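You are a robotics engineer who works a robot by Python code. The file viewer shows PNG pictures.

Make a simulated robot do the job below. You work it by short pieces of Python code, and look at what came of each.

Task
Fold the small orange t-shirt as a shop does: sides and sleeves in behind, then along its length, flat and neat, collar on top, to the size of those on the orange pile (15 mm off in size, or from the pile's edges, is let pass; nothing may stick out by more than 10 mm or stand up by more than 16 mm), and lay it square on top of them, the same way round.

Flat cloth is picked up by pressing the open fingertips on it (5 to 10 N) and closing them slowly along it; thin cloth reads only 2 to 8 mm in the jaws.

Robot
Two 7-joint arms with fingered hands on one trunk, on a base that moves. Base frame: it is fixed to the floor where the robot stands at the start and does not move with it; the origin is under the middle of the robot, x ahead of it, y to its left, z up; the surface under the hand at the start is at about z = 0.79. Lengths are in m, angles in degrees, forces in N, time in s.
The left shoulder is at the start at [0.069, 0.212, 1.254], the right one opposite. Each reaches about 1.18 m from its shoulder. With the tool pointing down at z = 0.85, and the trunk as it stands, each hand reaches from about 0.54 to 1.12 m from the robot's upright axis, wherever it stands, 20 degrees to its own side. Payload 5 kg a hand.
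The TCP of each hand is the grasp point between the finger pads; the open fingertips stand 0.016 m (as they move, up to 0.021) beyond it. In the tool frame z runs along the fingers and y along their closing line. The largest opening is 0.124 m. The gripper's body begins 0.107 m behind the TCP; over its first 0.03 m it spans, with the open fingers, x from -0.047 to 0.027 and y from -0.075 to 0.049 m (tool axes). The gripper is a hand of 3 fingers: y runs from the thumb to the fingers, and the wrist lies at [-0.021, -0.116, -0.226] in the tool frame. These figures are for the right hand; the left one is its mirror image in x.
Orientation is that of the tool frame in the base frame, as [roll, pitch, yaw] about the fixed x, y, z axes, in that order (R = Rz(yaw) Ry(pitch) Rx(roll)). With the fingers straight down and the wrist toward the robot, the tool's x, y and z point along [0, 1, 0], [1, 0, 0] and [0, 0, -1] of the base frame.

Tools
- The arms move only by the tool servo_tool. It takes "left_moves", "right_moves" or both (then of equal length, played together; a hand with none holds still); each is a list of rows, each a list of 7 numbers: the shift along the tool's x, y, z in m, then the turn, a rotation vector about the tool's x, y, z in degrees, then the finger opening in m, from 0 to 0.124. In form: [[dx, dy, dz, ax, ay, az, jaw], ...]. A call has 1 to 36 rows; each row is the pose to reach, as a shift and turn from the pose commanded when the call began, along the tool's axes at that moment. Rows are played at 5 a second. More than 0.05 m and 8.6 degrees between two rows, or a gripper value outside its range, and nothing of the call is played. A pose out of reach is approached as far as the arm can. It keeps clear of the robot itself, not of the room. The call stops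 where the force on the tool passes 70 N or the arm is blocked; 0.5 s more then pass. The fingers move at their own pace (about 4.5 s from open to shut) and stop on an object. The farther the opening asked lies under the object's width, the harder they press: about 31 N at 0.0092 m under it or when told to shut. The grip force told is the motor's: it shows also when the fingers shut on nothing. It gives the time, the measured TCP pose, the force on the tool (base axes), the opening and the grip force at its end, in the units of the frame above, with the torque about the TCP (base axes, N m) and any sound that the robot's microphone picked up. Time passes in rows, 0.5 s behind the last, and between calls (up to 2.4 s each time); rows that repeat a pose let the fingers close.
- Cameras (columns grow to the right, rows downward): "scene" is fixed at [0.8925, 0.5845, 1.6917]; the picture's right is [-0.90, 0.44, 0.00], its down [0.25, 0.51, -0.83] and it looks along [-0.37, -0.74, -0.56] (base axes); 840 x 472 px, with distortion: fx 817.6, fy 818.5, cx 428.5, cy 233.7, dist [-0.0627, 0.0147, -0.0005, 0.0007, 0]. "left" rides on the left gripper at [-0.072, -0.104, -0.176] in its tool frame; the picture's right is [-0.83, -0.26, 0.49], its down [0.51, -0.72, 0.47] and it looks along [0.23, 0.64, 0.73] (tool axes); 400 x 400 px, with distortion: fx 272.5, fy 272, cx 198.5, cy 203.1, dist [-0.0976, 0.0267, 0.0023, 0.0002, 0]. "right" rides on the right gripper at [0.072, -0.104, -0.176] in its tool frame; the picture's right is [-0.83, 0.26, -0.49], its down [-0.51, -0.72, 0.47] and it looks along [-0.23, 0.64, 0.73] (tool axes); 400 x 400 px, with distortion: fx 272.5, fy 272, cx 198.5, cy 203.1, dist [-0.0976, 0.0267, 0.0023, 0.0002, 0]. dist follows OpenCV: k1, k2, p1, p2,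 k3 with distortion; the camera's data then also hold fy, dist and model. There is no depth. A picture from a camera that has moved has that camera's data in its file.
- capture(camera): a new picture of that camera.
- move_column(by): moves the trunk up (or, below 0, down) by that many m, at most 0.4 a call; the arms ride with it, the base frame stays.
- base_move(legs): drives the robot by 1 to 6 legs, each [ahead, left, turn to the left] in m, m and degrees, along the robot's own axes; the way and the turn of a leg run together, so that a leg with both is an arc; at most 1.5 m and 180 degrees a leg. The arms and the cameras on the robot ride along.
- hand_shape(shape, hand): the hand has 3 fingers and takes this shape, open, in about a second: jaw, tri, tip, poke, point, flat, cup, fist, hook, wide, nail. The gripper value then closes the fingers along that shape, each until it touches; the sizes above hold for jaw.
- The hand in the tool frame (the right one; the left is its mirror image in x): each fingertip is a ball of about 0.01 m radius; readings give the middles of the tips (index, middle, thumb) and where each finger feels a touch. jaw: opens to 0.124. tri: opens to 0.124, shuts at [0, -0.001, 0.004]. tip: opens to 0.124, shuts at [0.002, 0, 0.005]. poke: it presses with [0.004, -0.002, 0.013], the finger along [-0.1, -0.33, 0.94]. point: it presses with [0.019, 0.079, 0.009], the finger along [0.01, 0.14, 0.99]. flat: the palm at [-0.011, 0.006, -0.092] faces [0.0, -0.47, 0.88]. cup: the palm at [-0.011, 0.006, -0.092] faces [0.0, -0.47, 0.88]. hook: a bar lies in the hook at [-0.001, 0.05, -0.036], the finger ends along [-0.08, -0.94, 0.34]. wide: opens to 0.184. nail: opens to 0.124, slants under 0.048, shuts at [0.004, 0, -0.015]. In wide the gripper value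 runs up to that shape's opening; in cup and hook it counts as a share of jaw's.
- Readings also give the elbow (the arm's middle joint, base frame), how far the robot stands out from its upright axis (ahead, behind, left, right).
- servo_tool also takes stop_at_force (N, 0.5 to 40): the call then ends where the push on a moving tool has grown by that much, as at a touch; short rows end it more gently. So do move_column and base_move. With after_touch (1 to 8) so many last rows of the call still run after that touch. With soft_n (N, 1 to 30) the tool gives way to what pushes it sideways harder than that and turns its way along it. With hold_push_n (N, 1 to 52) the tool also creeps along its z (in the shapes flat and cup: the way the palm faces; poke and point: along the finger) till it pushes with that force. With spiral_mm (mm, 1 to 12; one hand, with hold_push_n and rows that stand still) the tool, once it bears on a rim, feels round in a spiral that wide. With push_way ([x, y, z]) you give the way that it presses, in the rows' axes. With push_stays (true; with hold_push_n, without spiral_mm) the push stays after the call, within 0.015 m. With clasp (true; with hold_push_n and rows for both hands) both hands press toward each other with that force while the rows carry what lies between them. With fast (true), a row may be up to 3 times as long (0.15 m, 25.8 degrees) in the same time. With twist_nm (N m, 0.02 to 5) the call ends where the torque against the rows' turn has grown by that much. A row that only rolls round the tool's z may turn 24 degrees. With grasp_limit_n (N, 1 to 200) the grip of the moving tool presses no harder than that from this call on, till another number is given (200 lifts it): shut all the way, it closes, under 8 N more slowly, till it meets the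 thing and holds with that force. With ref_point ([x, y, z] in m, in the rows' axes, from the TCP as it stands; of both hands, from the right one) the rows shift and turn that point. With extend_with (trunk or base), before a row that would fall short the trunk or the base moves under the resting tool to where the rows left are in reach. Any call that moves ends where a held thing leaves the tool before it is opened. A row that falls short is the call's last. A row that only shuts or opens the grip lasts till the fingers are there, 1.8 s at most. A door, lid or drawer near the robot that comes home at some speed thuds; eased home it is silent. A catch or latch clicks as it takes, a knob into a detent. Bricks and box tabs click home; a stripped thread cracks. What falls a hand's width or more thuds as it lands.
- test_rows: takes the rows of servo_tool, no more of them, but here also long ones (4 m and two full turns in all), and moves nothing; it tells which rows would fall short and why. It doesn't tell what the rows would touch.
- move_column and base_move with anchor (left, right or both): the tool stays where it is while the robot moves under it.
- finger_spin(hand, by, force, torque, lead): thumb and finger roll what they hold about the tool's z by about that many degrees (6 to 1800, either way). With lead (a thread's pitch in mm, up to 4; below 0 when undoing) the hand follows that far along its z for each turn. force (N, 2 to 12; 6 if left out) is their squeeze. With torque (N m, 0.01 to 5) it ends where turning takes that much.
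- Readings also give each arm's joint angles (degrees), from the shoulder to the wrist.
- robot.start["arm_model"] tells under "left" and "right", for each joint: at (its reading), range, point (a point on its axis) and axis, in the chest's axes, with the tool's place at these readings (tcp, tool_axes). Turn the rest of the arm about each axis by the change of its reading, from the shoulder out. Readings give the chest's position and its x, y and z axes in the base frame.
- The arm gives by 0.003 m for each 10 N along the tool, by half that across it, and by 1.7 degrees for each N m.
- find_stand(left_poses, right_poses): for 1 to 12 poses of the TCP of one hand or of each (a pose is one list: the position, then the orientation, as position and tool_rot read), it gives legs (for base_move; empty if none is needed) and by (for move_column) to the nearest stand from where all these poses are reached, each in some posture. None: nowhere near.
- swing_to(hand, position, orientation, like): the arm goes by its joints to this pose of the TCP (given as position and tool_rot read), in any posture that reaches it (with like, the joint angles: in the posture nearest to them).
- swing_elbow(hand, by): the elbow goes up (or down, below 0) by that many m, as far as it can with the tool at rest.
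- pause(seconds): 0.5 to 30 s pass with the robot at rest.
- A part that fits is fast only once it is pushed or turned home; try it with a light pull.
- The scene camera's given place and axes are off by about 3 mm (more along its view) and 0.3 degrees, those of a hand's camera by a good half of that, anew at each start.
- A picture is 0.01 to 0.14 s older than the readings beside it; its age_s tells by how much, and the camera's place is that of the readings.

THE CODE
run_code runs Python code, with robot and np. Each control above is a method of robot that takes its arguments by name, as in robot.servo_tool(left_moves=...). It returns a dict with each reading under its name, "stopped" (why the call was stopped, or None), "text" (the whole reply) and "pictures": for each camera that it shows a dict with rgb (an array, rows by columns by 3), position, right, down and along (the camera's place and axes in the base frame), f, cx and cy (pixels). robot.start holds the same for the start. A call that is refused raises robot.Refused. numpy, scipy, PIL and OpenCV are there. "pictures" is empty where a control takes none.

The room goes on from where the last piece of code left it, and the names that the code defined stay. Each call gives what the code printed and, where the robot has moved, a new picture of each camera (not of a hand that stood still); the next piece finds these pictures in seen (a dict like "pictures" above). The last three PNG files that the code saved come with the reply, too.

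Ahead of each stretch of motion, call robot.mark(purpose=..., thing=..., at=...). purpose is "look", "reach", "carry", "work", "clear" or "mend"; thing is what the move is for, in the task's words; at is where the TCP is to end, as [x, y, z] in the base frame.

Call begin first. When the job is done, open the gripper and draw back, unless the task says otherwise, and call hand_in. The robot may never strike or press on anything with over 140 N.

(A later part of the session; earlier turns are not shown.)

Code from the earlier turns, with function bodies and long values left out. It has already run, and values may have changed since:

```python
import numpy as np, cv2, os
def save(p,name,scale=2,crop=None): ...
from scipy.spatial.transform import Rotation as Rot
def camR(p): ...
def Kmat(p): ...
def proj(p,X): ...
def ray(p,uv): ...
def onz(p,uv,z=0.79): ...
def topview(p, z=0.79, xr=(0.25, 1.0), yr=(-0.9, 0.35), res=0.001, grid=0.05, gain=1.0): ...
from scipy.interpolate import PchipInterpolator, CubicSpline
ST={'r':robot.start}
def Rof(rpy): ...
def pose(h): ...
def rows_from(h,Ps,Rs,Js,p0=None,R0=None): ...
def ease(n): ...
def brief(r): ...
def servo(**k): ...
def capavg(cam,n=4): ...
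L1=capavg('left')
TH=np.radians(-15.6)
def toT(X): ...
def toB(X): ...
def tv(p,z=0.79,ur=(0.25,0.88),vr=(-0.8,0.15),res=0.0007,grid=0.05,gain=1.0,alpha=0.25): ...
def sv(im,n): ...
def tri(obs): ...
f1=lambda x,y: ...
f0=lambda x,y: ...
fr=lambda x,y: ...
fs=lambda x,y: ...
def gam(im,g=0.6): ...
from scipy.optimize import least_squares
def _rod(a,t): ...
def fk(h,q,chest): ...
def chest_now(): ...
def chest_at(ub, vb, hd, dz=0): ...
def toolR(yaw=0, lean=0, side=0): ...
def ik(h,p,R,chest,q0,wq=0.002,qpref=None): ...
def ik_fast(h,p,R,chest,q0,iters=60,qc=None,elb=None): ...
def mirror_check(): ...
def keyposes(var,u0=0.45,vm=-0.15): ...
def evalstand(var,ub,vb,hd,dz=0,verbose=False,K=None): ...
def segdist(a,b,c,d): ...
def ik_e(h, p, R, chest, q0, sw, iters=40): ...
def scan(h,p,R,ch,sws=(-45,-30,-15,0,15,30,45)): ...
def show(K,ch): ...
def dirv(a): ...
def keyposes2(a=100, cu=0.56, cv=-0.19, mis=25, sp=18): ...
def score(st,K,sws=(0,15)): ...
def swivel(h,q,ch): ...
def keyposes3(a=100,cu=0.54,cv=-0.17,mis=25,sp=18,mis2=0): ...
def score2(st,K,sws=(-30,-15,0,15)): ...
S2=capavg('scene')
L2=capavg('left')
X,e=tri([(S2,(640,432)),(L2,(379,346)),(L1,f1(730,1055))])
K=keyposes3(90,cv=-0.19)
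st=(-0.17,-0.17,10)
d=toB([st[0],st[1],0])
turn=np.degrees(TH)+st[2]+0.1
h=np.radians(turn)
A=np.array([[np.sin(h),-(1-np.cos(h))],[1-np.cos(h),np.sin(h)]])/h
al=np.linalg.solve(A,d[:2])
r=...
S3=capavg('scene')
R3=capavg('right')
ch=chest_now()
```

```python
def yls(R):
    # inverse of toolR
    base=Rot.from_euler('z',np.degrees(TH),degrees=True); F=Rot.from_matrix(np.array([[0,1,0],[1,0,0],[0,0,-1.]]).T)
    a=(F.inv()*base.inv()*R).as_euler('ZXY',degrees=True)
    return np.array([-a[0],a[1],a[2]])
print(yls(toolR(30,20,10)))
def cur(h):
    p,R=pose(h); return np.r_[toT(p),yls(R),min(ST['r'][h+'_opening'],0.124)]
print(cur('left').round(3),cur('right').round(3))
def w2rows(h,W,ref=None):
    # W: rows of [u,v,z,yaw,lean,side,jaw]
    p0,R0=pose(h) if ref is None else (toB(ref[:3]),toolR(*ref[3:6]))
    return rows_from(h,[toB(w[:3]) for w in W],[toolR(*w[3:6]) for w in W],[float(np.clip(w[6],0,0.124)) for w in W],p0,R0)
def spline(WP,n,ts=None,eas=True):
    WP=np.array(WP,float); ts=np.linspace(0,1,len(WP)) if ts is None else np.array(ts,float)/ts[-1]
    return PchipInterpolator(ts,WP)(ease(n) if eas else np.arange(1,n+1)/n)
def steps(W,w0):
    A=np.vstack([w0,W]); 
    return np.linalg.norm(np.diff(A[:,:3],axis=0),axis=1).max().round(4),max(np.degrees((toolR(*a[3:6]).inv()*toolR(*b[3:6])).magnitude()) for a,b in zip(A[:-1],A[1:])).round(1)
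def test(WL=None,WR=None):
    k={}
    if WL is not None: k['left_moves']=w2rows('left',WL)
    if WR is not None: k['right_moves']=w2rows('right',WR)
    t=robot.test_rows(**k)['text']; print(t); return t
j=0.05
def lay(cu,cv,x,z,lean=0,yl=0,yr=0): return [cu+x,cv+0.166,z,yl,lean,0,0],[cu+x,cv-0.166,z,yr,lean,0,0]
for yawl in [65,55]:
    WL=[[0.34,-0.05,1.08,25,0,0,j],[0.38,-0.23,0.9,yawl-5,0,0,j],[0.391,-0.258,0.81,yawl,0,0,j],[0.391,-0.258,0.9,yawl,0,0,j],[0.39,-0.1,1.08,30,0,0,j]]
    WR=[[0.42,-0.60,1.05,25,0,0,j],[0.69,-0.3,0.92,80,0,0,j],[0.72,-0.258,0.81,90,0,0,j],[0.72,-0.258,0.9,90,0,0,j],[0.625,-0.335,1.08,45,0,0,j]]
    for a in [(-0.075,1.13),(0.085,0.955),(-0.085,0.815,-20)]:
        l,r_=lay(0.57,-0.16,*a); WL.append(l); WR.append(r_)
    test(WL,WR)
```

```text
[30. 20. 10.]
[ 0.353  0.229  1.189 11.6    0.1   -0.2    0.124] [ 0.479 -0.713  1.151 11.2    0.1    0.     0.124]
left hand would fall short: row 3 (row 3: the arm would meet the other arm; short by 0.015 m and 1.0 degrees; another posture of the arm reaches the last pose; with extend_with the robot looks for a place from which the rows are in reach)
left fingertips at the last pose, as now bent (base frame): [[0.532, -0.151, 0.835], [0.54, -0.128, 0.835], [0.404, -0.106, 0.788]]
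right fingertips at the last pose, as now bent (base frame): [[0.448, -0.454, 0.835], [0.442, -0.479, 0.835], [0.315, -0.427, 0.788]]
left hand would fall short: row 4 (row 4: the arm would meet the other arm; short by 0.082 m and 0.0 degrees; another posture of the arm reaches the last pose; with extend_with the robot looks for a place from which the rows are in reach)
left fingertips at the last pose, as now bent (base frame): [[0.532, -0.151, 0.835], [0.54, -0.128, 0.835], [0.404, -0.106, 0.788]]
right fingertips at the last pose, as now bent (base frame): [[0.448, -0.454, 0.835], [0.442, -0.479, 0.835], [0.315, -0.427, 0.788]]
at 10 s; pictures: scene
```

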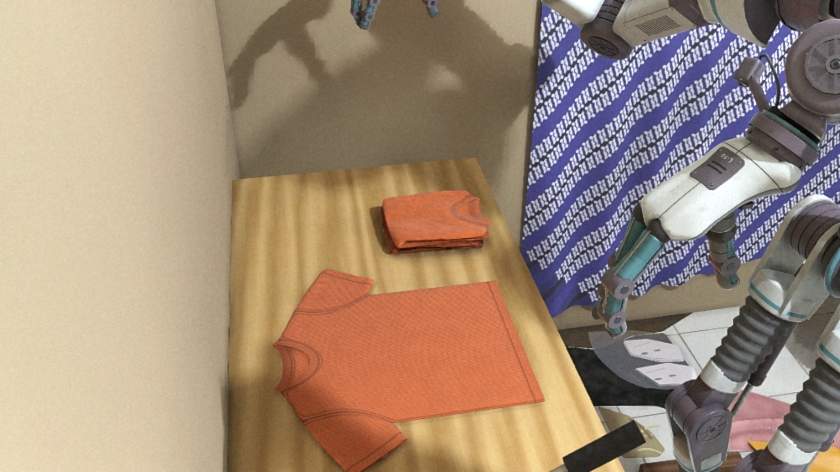

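```python
def upd(r): ST['r']={**ST['r'],**r}; return r
def info(r=None):
    r=r or ST['r']
    for ln in r['text'].split('\n'):
        if not ln.startswith(('left_position','left_tool_rot','right_position','right_tool_rot','left_shape','right_shape','left_elbow','right_elbow','chest','stands','robot x','trunk','left joints allow','right joints allow','at ')): print(ln)
    for h in ['left','right']:
        print(h,'pose',cur(h).round(4).tolist(),'elbow',toT(ST['r'][h+'_elbow']).round(3),'swivel %.0f'%swivel(h,ST['r'][h+'_joint angles'],chest_now()))
robot.mark(purpose='reach',thing='small orange t-shirt',at=toB([0.72,-0.258,0.81]).tolist())
r=upd(robot.swing_elbow(hand='right',by=0.2)); info()
```

```text
clock: 13.3
left_force: [0.2, -0.1, 0.1]
left_ft_torque: [0.02, 0.05, 0.0]
left_opening: 0.1238
left_gripper_force: 0.2
left_fingertips: [[-0.0086, 0.0714, 0.0031], [0.0159, 0.0723, 0.005], [0.0002, -0.0719, 0.0022]]
left_joint angles: [68.0, 62.8, -36.2, 139.3, 60.0, -98.5, 59.3]
right_force: [-0.1, 0.0, 0.0]
right_ft_torque: [0.01, -0.01, 0.01]
right_opening: 0.1238
right_gripper_force: 0.1
right_fingertips: [[0.0092, 0.0706, 0.0036], [-0.0148, 0.0719, 0.0048], [0.0001, -0.072, 0.0017]]
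right_joint angles: [-58.2, 69.7, 82.7, 108.3, 87.8, -63.3, -1.2]
stops so far: 1
left pose [0.3534, 0.229, 1.1891, 11.5997, 0.1, -0.2, 0.1238] elbow [-0.006  0.546  1.225] swivel -23
right pose [0.4783, -0.7125, 1.1503, 10.9997, 0.2, -0.1, 0.1238] elbow [-0.066 -0.795  1.301] swivel -10
at 13 s; pictures: scene
```

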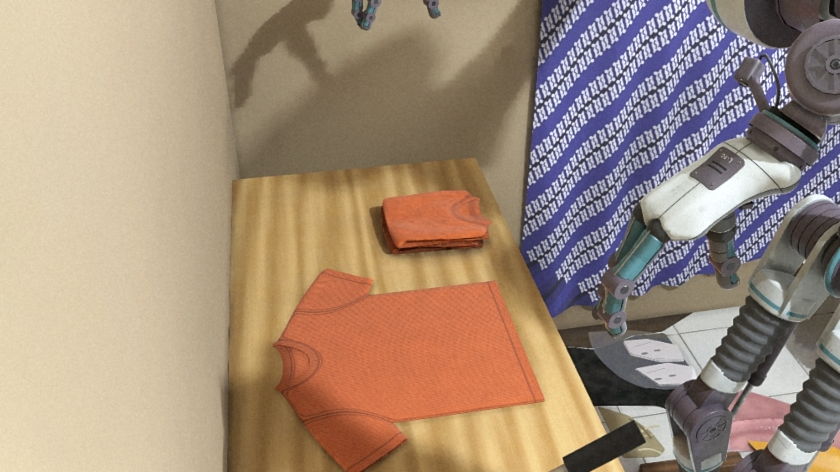

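```python
for yawl in [65,55]:
    WL=[[0.34,-0.05,1.08,25,0,0,j],[0.38,-0.23,0.9,yawl-5,0,0,j],[0.391,-0.258,0.81,yawl,0,0,j],[0.391,-0.258,0.9,yawl,0,0,j],[0.39,-0.1,1.08,30,0,0,j]]
    WR=[[0.45,-0.60,1.05,25,0,0,j],[0.69,-0.3,0.92,80,0,0,j],[0.72,-0.258,0.81,90,0,0,j],[0.72,-0.258,0.9,90,0,0,j],[0.625,-0.335,1.08,45,0,0,j]]
    for a in [(-0.075,1.13),(0.085,0.955),(-0.085,0.815,-20)]:
        l,r_=lay(0.57,-0.16,*a); WL.append(l); WR.append(r_)
    test(WL,WR)
    a=spline([cur('left')]+WL[:3],30,[0,1,2.2,2.7]); b=spline([cur('right')]+WR[:3],30,[0,1,2.2,2.7])
    test(a,b)
```

```text
every row is in reach
left fingertips at the last pose, as now bent (base frame): [[0.532, -0.151, 0.835], [0.54, -0.128, 0.835], [0.404, -0.106, 0.788]]
right fingertips at the last pose, as now bent (base frame): [[0.447, -0.453, 0.836], [0.442, -0.478, 0.836], [0.315, -0.426, 0.789]]
left hand would fall short: row 6, 7 (row 6: joint 4 at its end (1 is at the shoulder); short by 0.019 m and 1.0 degrees; another posture of the arm reaches the last pose; with extend_with the robot looks for a place from which the rows are in reach)
left fingertips at the last pose, as now bent (base frame): [[0.36, -0.305, 0.806], [0.342, -0.288, 0.805], [0.26, -0.408, 0.807]]
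right fingertips at the last pose, as now bent (base frame): [[0.634, -0.37, 0.807], [0.659, -0.376, 0.807], [0.605, -0.51, 0.809]]
every row is in reach
left fingertips at the last pose, as now bent (base frame): [[0.532, -0.151, 0.835], [0.54, -0.128, 0.835], [0.404, -0.106, 0.788]]
right fingertips at the last pose, as now bent (base frame): [[0.447, -0.453, 0.836], [0.442, -0.478, 0.836], [0.315, -0.426, 0.789]]
left hand would fall short: row 6, 7 (row 6: joint 4 at its end (1 is at the shoulder); short by 0.019 m and 1.0 degrees; another posture of the arm reaches the last pose; with extend_with the robot looks for a place from which the rows are in reach)
left fingertips at the last pose, as now bent (base frame): [[0.368, -0.315, 0.806], [0.353, -0.295, 0.805], [0.251, -0.399, 0.807]]
right fingertips at the last pose, as now bent (base frame): [[0.634, -0.37, 0.807], [0.659, -0.376, 0.807], [0.605, -0.51, 0.809]]
at 13 s; pictures: scene
```

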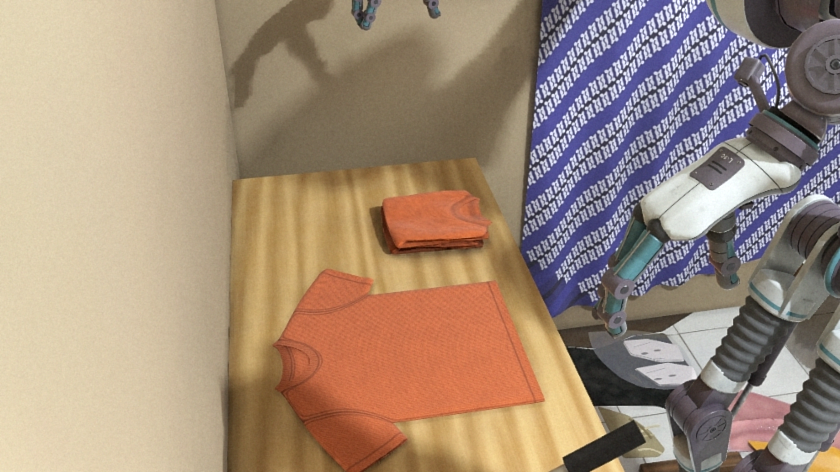

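```python
def go(WL=None,WR=None,**k):
    if WL is not None: k['left_moves']=w2rows('left',WL,k.pop('refL',None))
    if WR is not None: k['right_moves']=w2rows('right',WR,k.pop('refR',None))
    r=servo(**k); info(); return r
a=spline([cur('left'),[0.385,0.08,1.15,17,0,0,0.085],[0.385,-0.08,1.05,27,0,0,0.05]],13)
b=spline([cur('right'),[0.44,-0.61,1.05,27,0,0,0.05]],13)
print(steps(a,cur('left')),steps(b,cur('right')))
t=test(a,b)
if 'every row' in t:
    robot.mark(purpose='reach',thing='small orange t-shirt',at=toB([0.72,-0.258,0.81]).tolist())
    go(a,b)
    S4=capavg('scene'); L4=capavg('left'); R4=capavg('right'); ST4=dict(ST['r'])
    sv(tv(R4,z=0.825,ur=(0.3,0.6),vr=(-0.66,-0.36),res=0.0003,grid=0.02,gain=1.5,alpha=0.15),'tp2.png')
```

```text
(np.float64(0.0334), np.float64(1.7)) (np.float64(0.0143), np.float64(1.5))
every row is in reach
left fingertips at the last pose, as now bent (base frame): [[0.42, -0.175, 1.046], [0.416, -0.151, 1.045], [0.278, -0.195, 1.048]]
right fingertips at the last pose, as now bent (base frame): [[0.328, -0.683, 1.047], [0.334, -0.707, 1.046], [0.189, -0.72, 1.048]]
clock: 16.4
left_force: [0.1, -0.2, 0.2]
left_ft_torque: [0.03, 0.01, -0.01]
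left_opening: 0.0499
left_gripper_force: 0.1
left_fingertips: [[-0.0079, 0.0332, 0.0062], [0.0151, 0.0339, 0.0054], [-0.0001, -0.036, 0.0036]]
left_joint angles: [107.1, 20.4, -101.8, 130.4, 54.2, -102.0, 124.8]
right_force: [0.3, 0.0, 0.5]
right_ft_torque: [-0.02, 0.08, 0.01]
right_opening: 0.0515
right_gripper_force: 1.1
right_fingertips: [[0.0083, 0.0338, 0.0038], [-0.0144, 0.0346, 0.0057], [-0.0003, -0.0375, 0.0034]]
right_joint angles: [-47.7, 65.7, 63.4, 118.6, 85.9, -57.5, -10.5]
stops so far: 1
left pose [0.385, -0.0801, 1.05, 26.9, -0.0, -0.1, 0.0499] elbow [0.3   0.323 1.354] swivel 7
right pose [0.4404, -0.6104, 1.0504, 27.0998, 0.1, -0.1, 0.0515] elbow [-0.083 -0.786  1.252] swivel -8
at 16 s; pictures: scene, right, left, tp2.png
```

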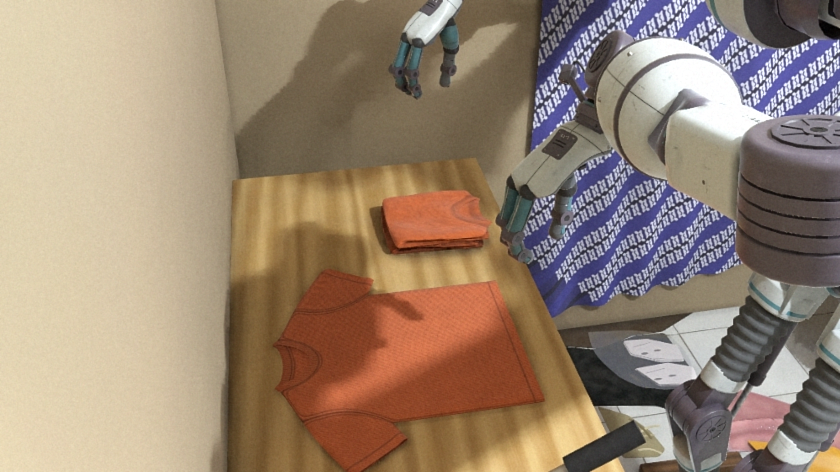

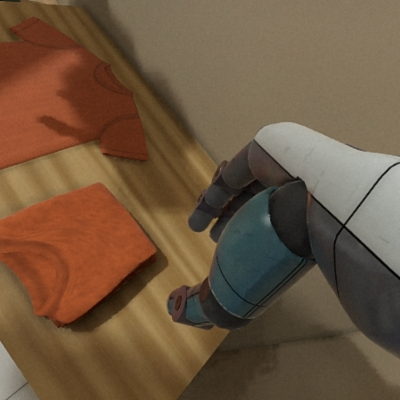

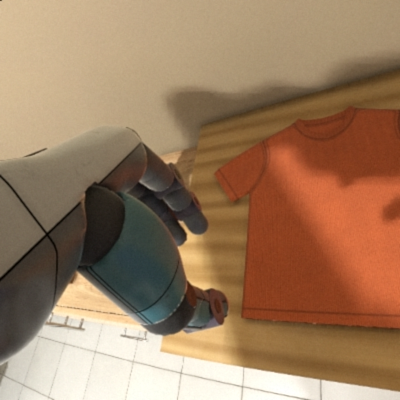

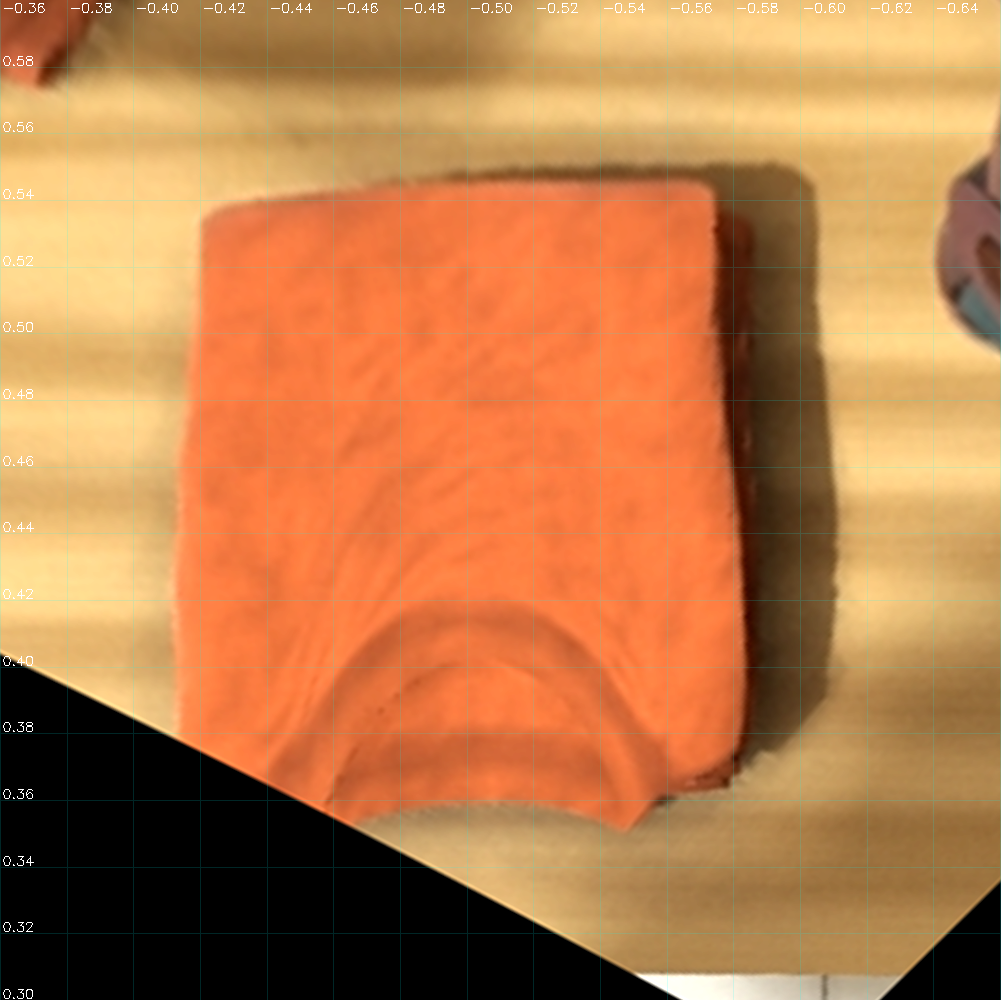

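```python
kw=dict(z=0.792,ur=(0.28,0.86),vr=(-0.45,0.15),res=0.0006,grid=0.05,alpha=0.15)
sv(tv(L4,**kw),'a.png'); sv(tv(R4,gain=1.6,**kw),'b.png'); sv(tv(S4,**kw),'c.png')
```

```text
at 16 s; pictures: a.png, b.png, c.png
```

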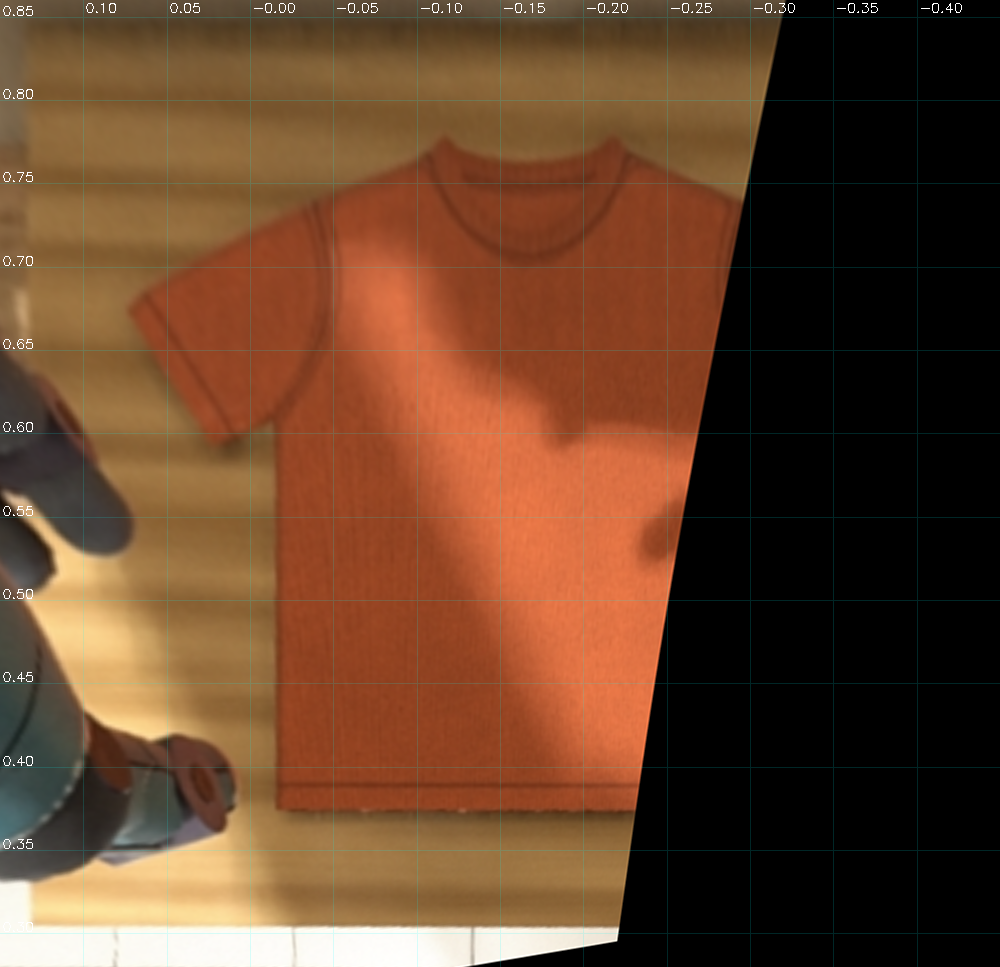

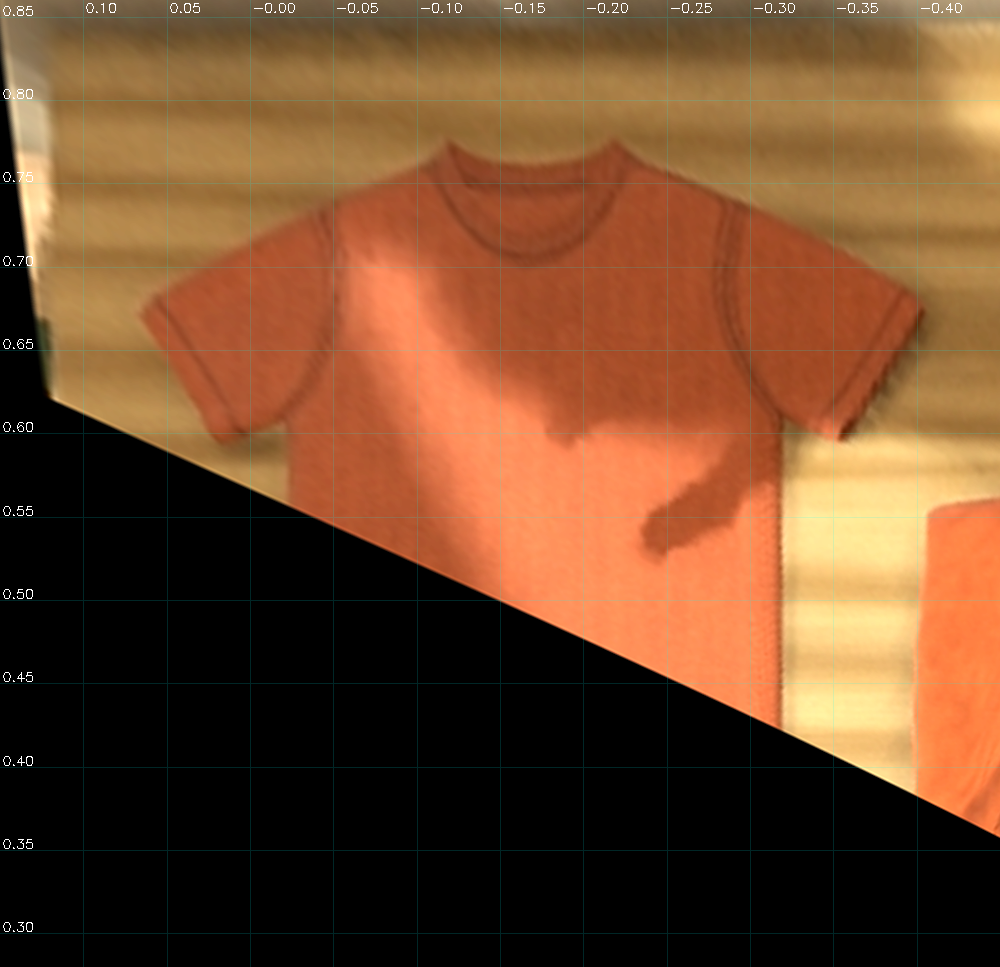

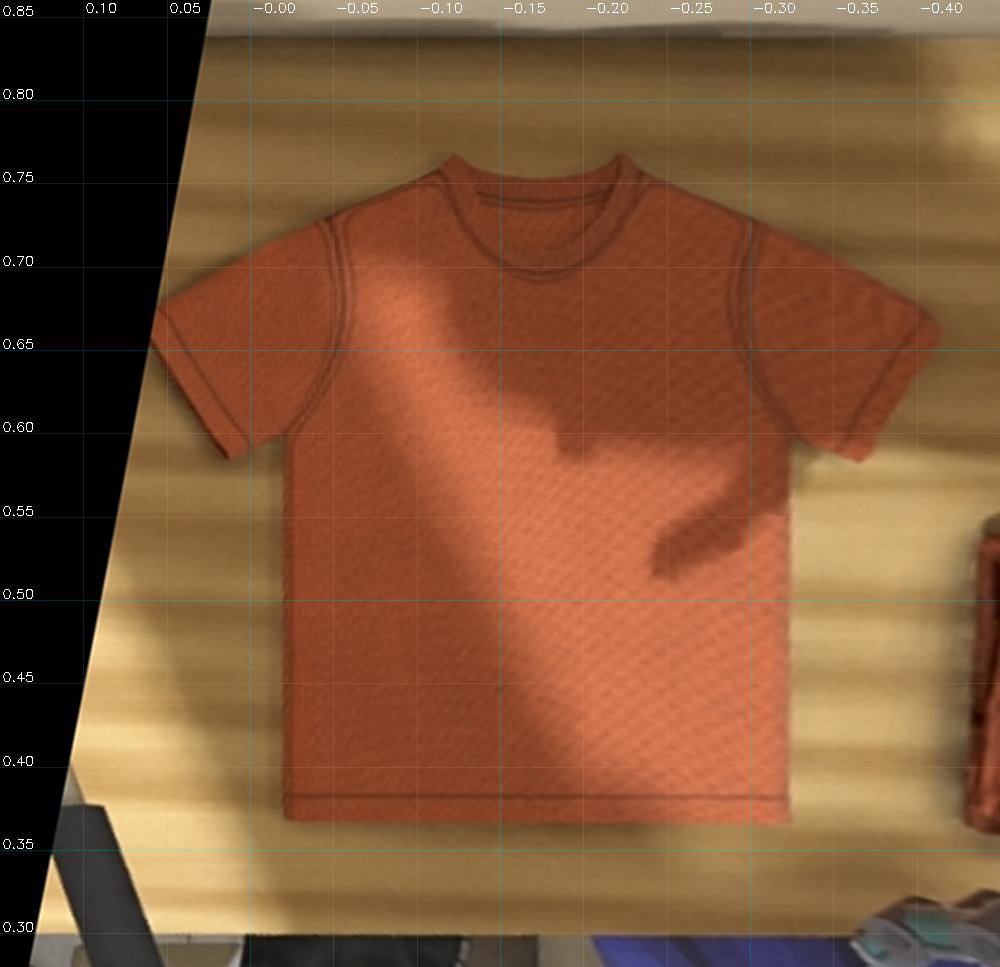

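```python
def px2T(c,r,z=0.792): return np.array([0.86-r*0.0006,0.15-c*0.0006,z])
F=[((453,155),(446,137)),((622,154),(614,138.5)),((541,272),(529,257)),((285,820),(277,809)),((229,460),(219,445)),((287,435),(275,420)),((792,436),(781,418)),((655,572),(644.5,554.5))]
uvs=np.array([proj(S4,toB(px2T(*a)))[0] for a,b in F]); Xs=np.array([toB(px2T(*b)) for a,b in F])
def corr(p,x):
    q=dict(p); Rr=Rot.from_rotvec(np.radians(x[:3]))
    for k in ['right','down','along']: q[k]=Rr.apply(p[k])
    q['position']=np.array(p['position'])+x[3:]/1000; return q
sol=least_squares(lambda x:np.r_[(proj(corr(S4,x),Xs)-uvs).ravel(),x[:3]/0.3,x[3:]/3],np.zeros(6)); XS=sol.x
print(XS.round(2),np.abs(sol.fun[:-6]).max())
def scene(n=4): return corr(capavg('scene',n),XS)
S4c=corr(S4,XS)
fp=lambda c,r:toB([0.6-r*0.0003,-0.36-c*0.0003,0.825])
for nm,a,b in [('tipR',(628,858),(627,831)),('collar',(505,640),(490,600)),('far right',(745,228),(712,187)),('far left',(168,235),(203,215))]:
    X,e=tri([(S4c,proj(S3,fp(*a))[0]),(R4,proj(R4,fp(*b))[0])]); print(nm,toT(X).round(4),np.round(e,1))
# overlay told fingertips on the corrected scene picture
def tips(h,r=None):
    r=r or ST['r']; return np.array(r[h+'_position'])+Rof(r[h+'_tool_rot']).apply(r[h+'_fingertips'])
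im=cv2.resize(S4['rgb'],None,fx=4,fy=4,interpolation=cv2.INTER_CUBIC)
for h in ['left','right']:
    for X in tips(h):
        uv=proj(S4c,X)[0]; rad=817*0.01/np.linalg.norm(X-S4c['position'])
        cv2.circle(im,tuple(int(round(t)) for t in (uv+.5)*4-.5),int(rad*4),(255,255,0),1)
sv(im[150:1150,1450:2450],'a.png')
print(toT(tips('left')),toT(tips('right')))
```

```text
[ 0.07 -0.26  0.25  2.15  2.32  1.37] 1.6350444646803908
tipR [ 0.3518 -0.5478  0.8199] [0.4 0.7]
collar [ 0.4196 -0.5065  0.8234] [0.4 0.6]
far right [ 0.5432 -0.5737  0.8261] [0.1 0.1]
far left [ 0.5392 -0.4169  0.8159] [0.6 0.7]
[[ 0.4182133  -0.07214379  1.0438138 ]
 [ 0.40843094 -0.05131453  1.04457365]
 [ 0.35296987 -0.09649221  1.04640018]] [[ 0.46666563 -0.58758544  1.04652653]
 [ 0.47771721 -0.60743326  1.04466476]
 [ 0.40711144 -0.62772042  1.04706598]]
at 16 s; pictures: a.png
```

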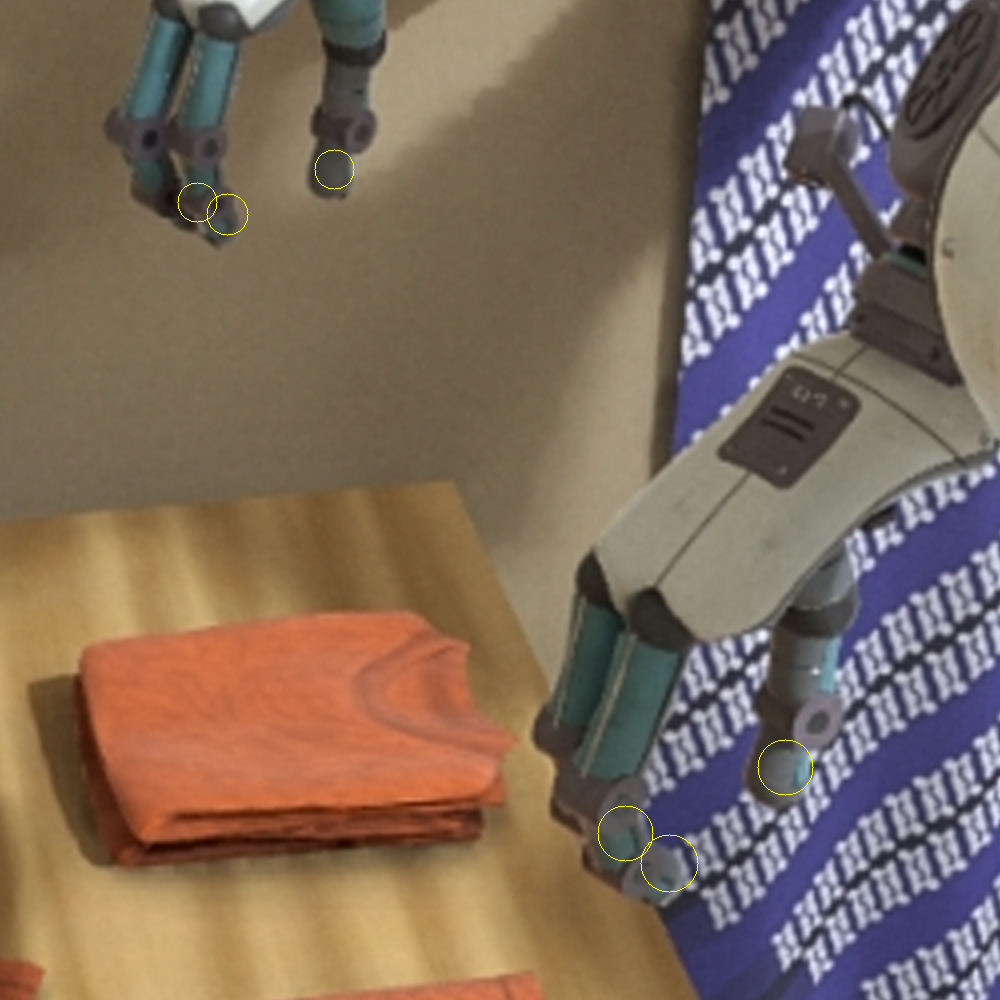

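```python
vf=-0.251
for yawl in [85,78,72,66]:
    a=spline([cur('left'),[0.392,-0.22,0.90,yawl-10,-1,0,j],[0.396,vf,0.806,yawl,-1.5,0,j]],22,[0,1.3,2])
    b=spline([cur('right'),[0.69,-0.30,0.91,80,-1,0,j],[0.727,vf,0.806,90,-1.5,0,j]],22,[0,1.3,2])
    WL=[[0.396,vf,0.9,yawl,0,0,0],[0.41,-0.1,1.07,32,0,0,0]]; WR=[[0.727,vf,0.9,90,0,0,0],[0.644,-0.334,1.07,45,0,0,0]]
    for q in [(-0.075,1.13),(0.085,0.955),(-0.085,0.815,-20)]:
        l,r_=lay(0.57,-0.16,*q); WL.append(l); WR.append(r_)
    print(yawl); t=robot.test_rows(left_moves=w2rows('left',np.vstack([a,WL])),right_moves=w2rows('right',np.vstack([b,WR])))['text']; print(t.split('\n')[:-2])
```

```text
85
['left hand would fall short: row 23 (row 23: joint 6, 7 at its end (1 is at the shoulder); short by 0.071 m and 1.0 degrees; another posture of the arm reaches the last pose; with extend_with the robot looks for a place from which the rows are in reach)', 'right hand would fall short: row 16, 17, 18, 19, 20, 21, 22, 23, 25, 26, 27 (row 16: joint 1, 5 at its end (1 is at the shoulder); short by 0.014 m and 1.0 degrees; another posture of the arm reaches the last pose; with extend_with the robot looks for a place from which the rows are in reach)']
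78
['right hand would fall short: row 16, 17, 18, 19, 20, 21, 22, 23, 25, 26, 27 (row 16: joint 1, 5 at its end (1 is at the shoulder); short by 0.014 m and 1.0 degrees; another posture of the arm reaches the last pose; with extend_with the robot looks for a place from which the rows are in reach)']
72
['right hand would fall short: row 16, 17, 18, 19, 20, 21, 22, 23, 25, 26, 27 (row 16: joint 1, 5 at its end (1 is at the shoulder); short by 0.014 m and 1.0 degrees; another posture of the arm reaches the last pose; with extend_with the robot looks for a place from which the rows are in reach)']
66
['right hand would fall short: row 16, 17, 18, 19, 20, 21, 22, 23, 25, 26, 27 (row 16: joint 1, 5 at its end (1 is at the shoulder); short by 0.014 m and 1.0 degrees; another posture of the arm reaches the last pose; with extend_with the robot looks for a place from which the rows are in reach)']
at 16 s; pictures: scene
```

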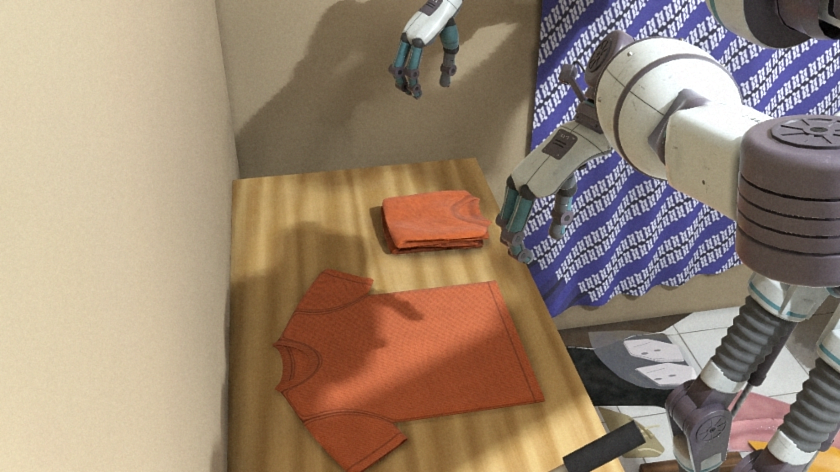

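```python
ch=chest_now()
q0=np.array(ST['r']['right_joint angles'])
for tgt,sw in [([0.68,-0.31,0.93,80],0),([0.70,-0.27,0.89,88],0)]:
    q1,err,mg,pts=ik_e('right',toB(tgt[:3]),toolR(tgt[3],-1),ch,[80,35,-70,90,45,-75,30],sw); print(q1.round(1),err)
    for t in np.linspace(0,1,9):
        p,R,pts,_=fk('right',q0+(q1-q0)*t,ch); print(round(t,2),toT(p).round(3),yls(Rot.from_matrix(R)).round(0),'el',toT(pts[3]).round(2),'wr',toT(pts[5]).round(2))
```

```text
[ 82.9  58.2 -80.2  80.3 112.7 -55.4 -59.3] 1.478229340671016e-05
0.0 [ 0.44  -0.61   1.051] [27.  0. -0.] el [-0.08 -0.79  1.25] wr [ 0.35 -0.68  1.28]
0.12 [ 0.459 -0.577  0.999] [31. -2.  6.] el [-0.06 -0.78  1.2 ] wr [ 0.38 -0.68  1.22]
0.25 [ 0.484 -0.527  0.956] [36. -5. 11.] el [-0.02 -0.76  1.16] wr [ 0.42 -0.66  1.16]
0.38 [ 0.513 -0.465  0.925] [43. -7. 14.] el [ 0.04 -0.74  1.13] wr [ 0.46 -0.62  1.12]
0.5 [ 0.543 -0.402  0.906] [ 51. -10.  15.] el [ 0.09 -0.72  1.12] wr [ 0.51 -0.57  1.1 ]
0.62 [ 0.573 -0.347  0.898] [ 59. -10.  14.] el [ 0.16 -0.7   1.12] wr [ 0.56 -0.52  1.09]
0.75 [ 0.604 -0.308  0.898] [68. -9. 10.] el [ 0.21 -0.68  1.15] wr [ 0.6  -0.47  1.09]
0.88 [ 0.639 -0.295  0.908] [75. -6.  5.] el [ 0.26 -0.66  1.19] wr [ 0.64 -0.44  1.12]
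1.0 [ 0.68 -0.31  0.93] [80. -1. -0.] el [ 0.3  -0.64  1.24] wr [ 0.68 -0.43  1.15]
[ 82.8  50.3 -82.2  71.  116.1 -58.4 -69.8] 3.4657261401144232e-06
0.0 [ 0.44  -0.61   1.051] [27.  0. -0.] el [-0.08 -0.79  1.25] wr [ 0.35 -0.68  1.28]
0.12 [ 0.454 -0.588  0.989] [30. -2.  7.] el [-0.06 -0.77  1.19] wr [ 0.37 -0.69  1.21]
0.25 [ 0.477 -0.541  0.933] [36. -4. 13.] el [-0.02 -0.75  1.14] wr [ 0.41 -0.67  1.14]
0.38 [ 0.506 -0.474  0.889] [43. -7. 17.] el [ 0.03 -0.73  1.11] wr [ 0.46 -0.63  1.08]
0.5 [ 0.538 -0.4    0.861] [ 52. -10.  18.] el [ 0.09 -0.7   1.09] wr [ 0.51 -0.57  1.05]
0.62 [ 0.57  -0.331  0.848] [ 61. -12.  16.] el [ 0.16 -0.67  1.09] wr [ 0.57 -0.51  1.03]
0.75 [ 0.605 -0.28   0.848] [ 72. -11.  12.] el [ 0.23 -0.64  1.11] wr [ 0.62 -0.45  1.04]
0.88 [ 0.647 -0.258  0.86 ] [81. -8.  7.] el [ 0.29 -0.62  1.16] wr [ 0.67 -0.41  1.06]
1.0 [ 0.7  -0.27  0.89] [88. -1. -0.] el [ 0.34 -0.59  1.22] wr [ 0.72 -0.39  1.11]
at 16 s; pictures: none, as the robot has not moved
```

```python
tgt=[0.68,-0.31,0.93,80]
q1,err,mg,pts=ik_e('right',toB(tgt[:3]),toolR(tgt[3],-1),ch,[80,35,-70,90,45,-75,30],0)
robot.mark(purpose='reach',thing='small orange t-shirt',at=toB([0.727,vf,0.81]).tolist())
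r=upd(robot.swing_to(hand='right',position=toB(tgt[:3]).tolist(),orientation=toolR(80,-1).as_euler('xyz',degrees=True).tolist(),like=q1.round(1).tolist())); info()
for yawl in [85,78,72,66]:
    a=spline([cur('left'),[0.392,-0.22,0.90,yawl-10,-1,0,j],[0.396,vf,0.806,yawl,-1.5,0,j]],18,[0,1.3,2])
    b=spline([cur('right'),[0.718,-0.265,0.87,87,-1,0,j],[0.727,vf,0.806,90,-1.5,0,j]],18,[0,1.1,2])
    a=np.vstack([a,spline([a[-1],[0.396,vf,0.9,yawl,0,0,0],[0.41,-0.1,1.07,32,0,0,0],lay(0.57,-0.16,-0.075,1.13)[0]],12)])
    b=np.vstack([b,spline([b[-1],[0.727,vf,0.9,90,0,0,0],[0.644,-0.334,1.07,45,0,0,0],lay(0.57,-0.16,-0.075,1.13)[1]],12)])
    WL=[];WR=[]
    for q in [(0.0,1.04),(0.085,0.955),(0,0.89,-10),(-0.085,0.815,-20)]:
        l,r_=lay(0.57,-0.16,*q); WL.append(l); WR.append(r_)
    print(yawl); t=robot.test_rows(left_moves=w2rows('left',np.vstack([a,WL])),right_moves=w2rows('right',np.vstack([b,WR])))['text']; print(t.split('\n')[:-2])
```

```text
clock: 24.2
left_force: [0.1, -0.1, 0.0]
left_ft_torque: [0.02, 0.01, 0.0]
left_opening: 0.0502
left_gripper_force: 0.1
left_fingertips: [[-0.0073, 0.0344, 0.0051], [0.0151, 0.0339, 0.0054], [-0.0001, -0.036, 0.0036]]
left_joint angles: [107.1, 20.4, -101.7, 130.4, 54.2, -102.1, 124.8]
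right_force: [-0.1, 0.1, 0.2]
right_ft_torque: [-0.03, -0.01, -0.01]
right_opening: 0.0499
right_gripper_force: 0.0
right_fingertips: [[0.008, 0.0349, 0.0049], [-0.0152, 0.0342, 0.006], [0.0003, -0.0355, 0.0039]]
right_joint angles: [79.8, 57.9, -75.4, 80.5, 109.8, -57.0, -58.2]
stops so far: 1
left pose [0.3849, -0.08, 1.0501, 26.9, -0.0, -0.1, 0.0502] elbow [0.3   0.322 1.353] swivel 7
right pose [0.6803, -0.3103, 0.9309, 79.9028, -0.8, -0.2, 0.0499] elbow [ 0.298 -0.643  1.231] swivel -3
85
['left hand would fall short: row 21, 22, 23 (row 21: joint 6, 7 at its end (1 is at the shoulder); short by 0.024 m and 0.0 degrees; another posture of the arm reaches the last pose; with extend_with the robot looks for a place from which the rows are in reach)']
78
['every row is in reach']
72
['every row is in reach']
66
['every row is in reach']
at 24 s; pictures: scene, right
```

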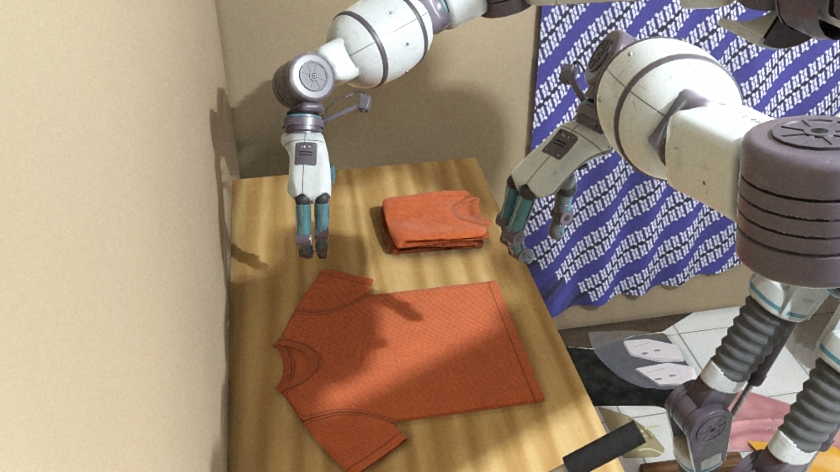

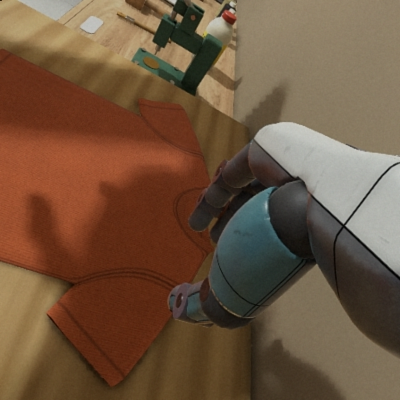

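```python
a=spline([cur('left'),[0.392,-0.22,0.90,66,-1,0,j],[0.395,vf,0.818,76,-1.5,0,j]],15,[0,1.3,2])
b=spline([cur('right'),[0.718,-0.265,0.87,87,-1,0,j],[0.727,vf,0.818,90,-1.5,0,j]],15,[0,1.1,2])
print(steps(a,cur('left')),steps(b,cur('right')))
robot.mark(purpose='reach',thing='small orange t-shirt',at=toB([0.727,vf,0.81]).tolist())
go(a,b)
S5=scene(); L5=capavg('left'); R5=capavg('right')
def mark_tips(im,ur,vr,res):
    for h in ['left','right']:
        for X in toT(tips(h)):
            cv2.circle(im,(int((vr[1]-X[1])/res),int((ur[1]-X[0])/res)),int(0.01/res),(255,255,0),1)
    return im
kw=dict(z=0.793,ur=(0.28,0.86),vr=(-0.45,0.15),res=0.0006,grid=0.05,alpha=0.15)
sv(np.hstack([mark_tips(tv(L5,**kw),kw['ur'],kw['vr'],kw['res']),mark_tips(tv(R5,gain=1.6,**kw),kw['ur'],kw['vr'],kw['res'])]),'a.png')
```

```text
(np.float64(0.0252), np.float64(4.9)) (np.float64(0.0119), np.float64(1.0))
clock: 27.6
left_force: [0.0, 0.0, 0.1]
left_ft_torque: [-0.02, 0.03, 0.0]
left_opening: 0.0502
left_gripper_force: 0.1
left_fingertips: [[-0.0073, 0.0344, 0.0051], [0.0151, 0.0339, 0.0054], [-0.0001, -0.036, 0.0036]]
left_joint angles: [81.3, -10.5, -106.3, 85.5, 57.9, -115.1, 165.3]
right_force: [0.2, 0.2, 0.1]
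right_ft_torque: [-0.05, 0.03, 0.02]
right_opening: 0.0499
right_gripper_force: 0.0
right_fingertips: [[0.008, 0.0349, 0.0049], [-0.0152, 0.0342, 0.006], [0.0003, -0.0355, 0.0039]]
right_joint angles: [75.9, 41.2, -74.7, 56.7, 113.6, -61.8, -78.9]
stops so far: 1
left pose [0.3958, -0.25, 0.8168, 76.2972, -1.6, 0.1, 0.0502] elbow [0.314 0.065 1.148] swivel -7
right pose [0.7263, -0.25, 0.817, 90.197, -1.7, 0.1, 0.0499] elbow [ 0.355 -0.531  1.166] swivel -6
at 28 s; pictures: scene, right, left, a.png
```

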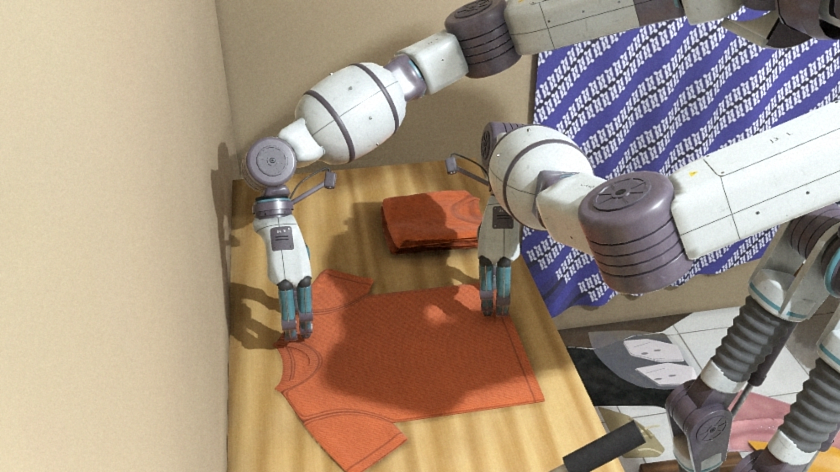

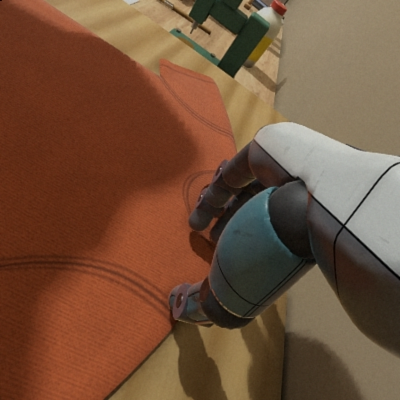

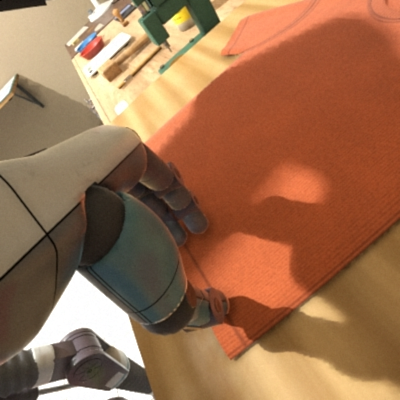

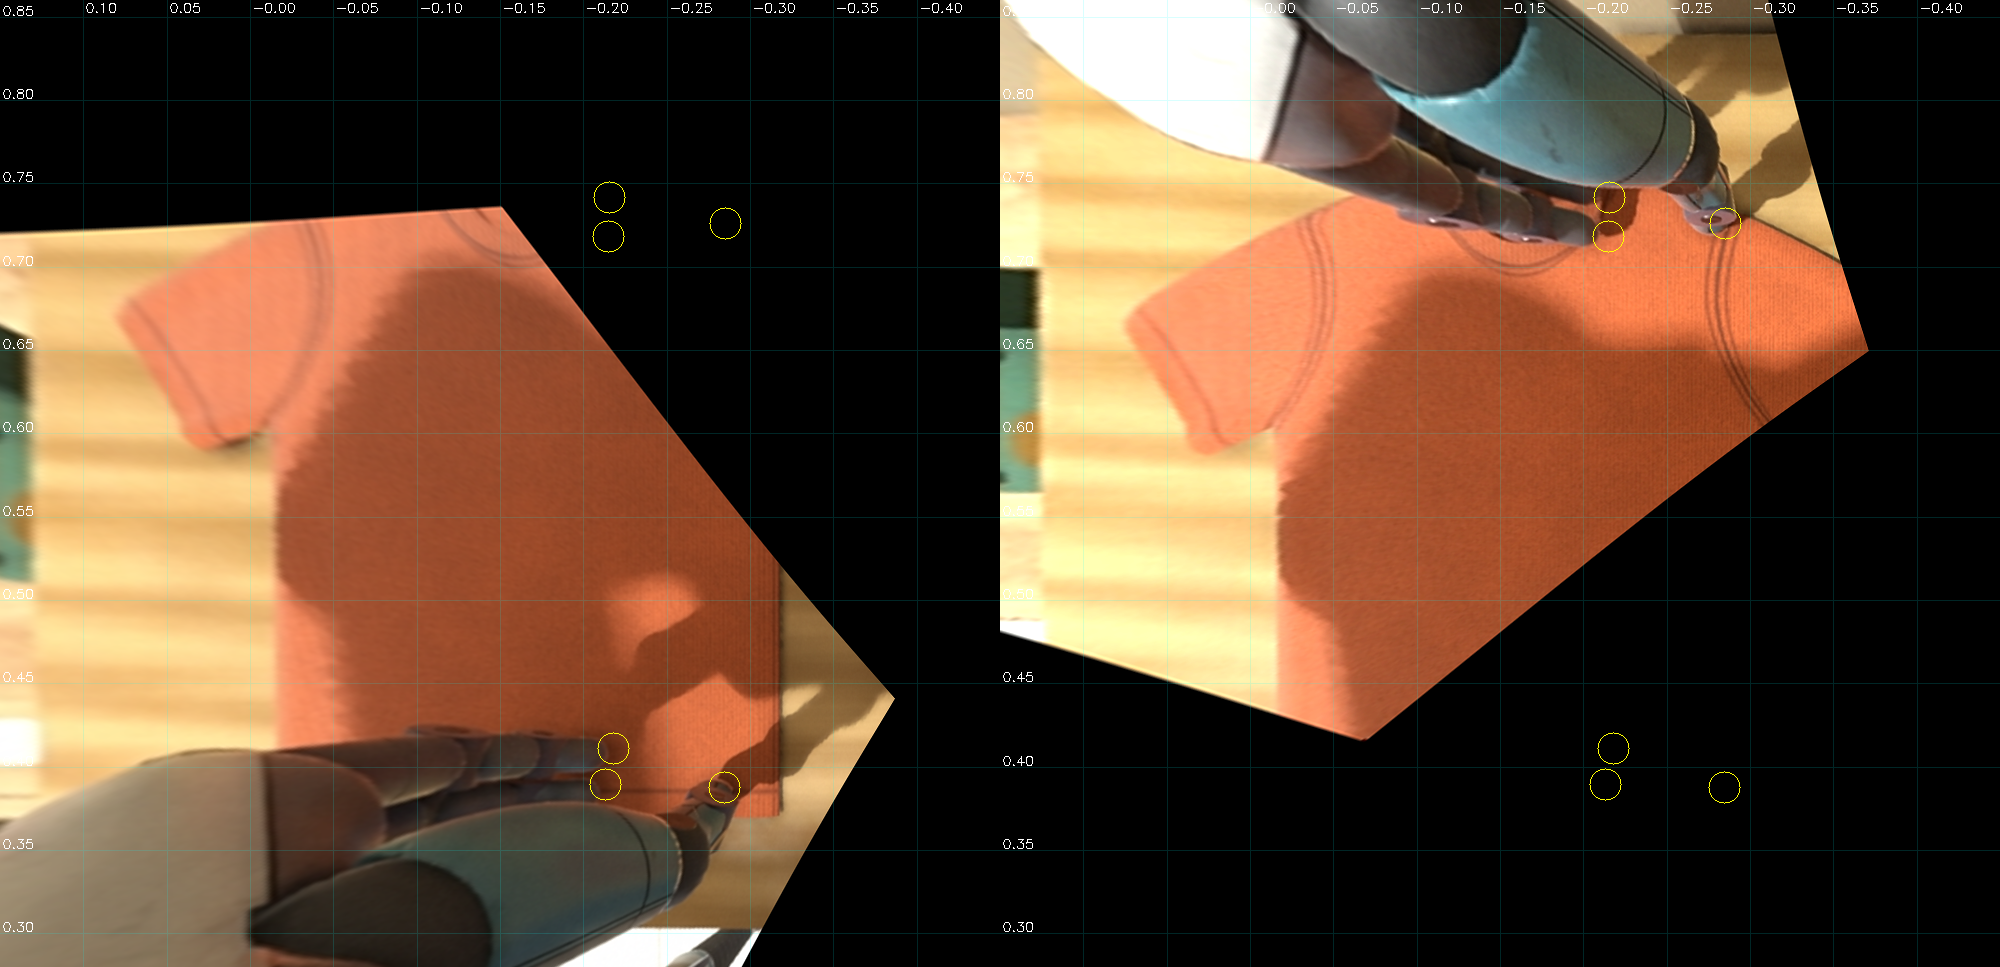

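```python
robot.mark(purpose='reach',thing='small orange t-shirt',at=toB([0.727,vf,0.808]).tolist())
rl=[[0,0,0.003,0,0,0,0.05]]+[[0,0,0.005,0,0,0,0.05]]*6
rr=[[0.001,0.001,0.003,0,0,0,0.05]]+[[0.002,0.001,0.005,0,0,0,0.05]]*6
r=servo(left_moves=rl,right_moves=rr,hold_push_n=7); info()
print(toT(tips('left')).round(4),toT(tips('right')).round(4))
```

```text
clock: 29.5
left_force: [0.7, -0.1, 5.9]
left_mean force: [0.46, -0.34, 7.34]
left_ft_torque: [-0.18, 0.11, 0.02]
left_opening: 0.0504
left_gripper_force: 0.1
left_fingertips: [[-0.0073, 0.0344, 0.0051], [0.0151, 0.0339, 0.0054], [-0.0001, -0.0359, 0.003]]
left_joint angles: [80.7, -10.4, -106.4, 85.1, 57.3, -114.3, 165.1]
right_force: [0.7, -0.1, 7.5]
right_mean force: [0.61, -0.26, 7.61]
right_ft_torque: [-0.3, 0.01, 0.02]
right_opening: 0.0494
right_gripper_force: 0.1
right_fingertips: [[0.0085, 0.0338, 0.0054], [-0.0152, 0.0342, 0.006], [0.0003, -0.0355, 0.0039]]
right_joint angles: [75.3, 40.7, -74.5, 56.5, 113.0, -61.3, -78.9]
stops so far: 1
left pose [0.3945, -0.2505, 0.8098, 76.3021, -1.2, -0.1, 0.0504] elbow [0.312 0.065 1.144] swivel -8
right pose [0.7241, -0.2482, 0.8095, 90.2021, -1.2, -0.1, 0.0494] elbow [ 0.354 -0.528  1.162] swivel -6
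[[ 0.4098 -0.2188  0.8054]
 [ 0.3879 -0.2139  0.8051]
 [ 0.3861 -0.2854  0.806 ]] [[ 0.7155 -0.2143  0.8048]
 [ 0.7392 -0.2138  0.8042]
 [ 0.724  -0.2836  0.8049]]
at 30 s; pictures: scene, right, left
```

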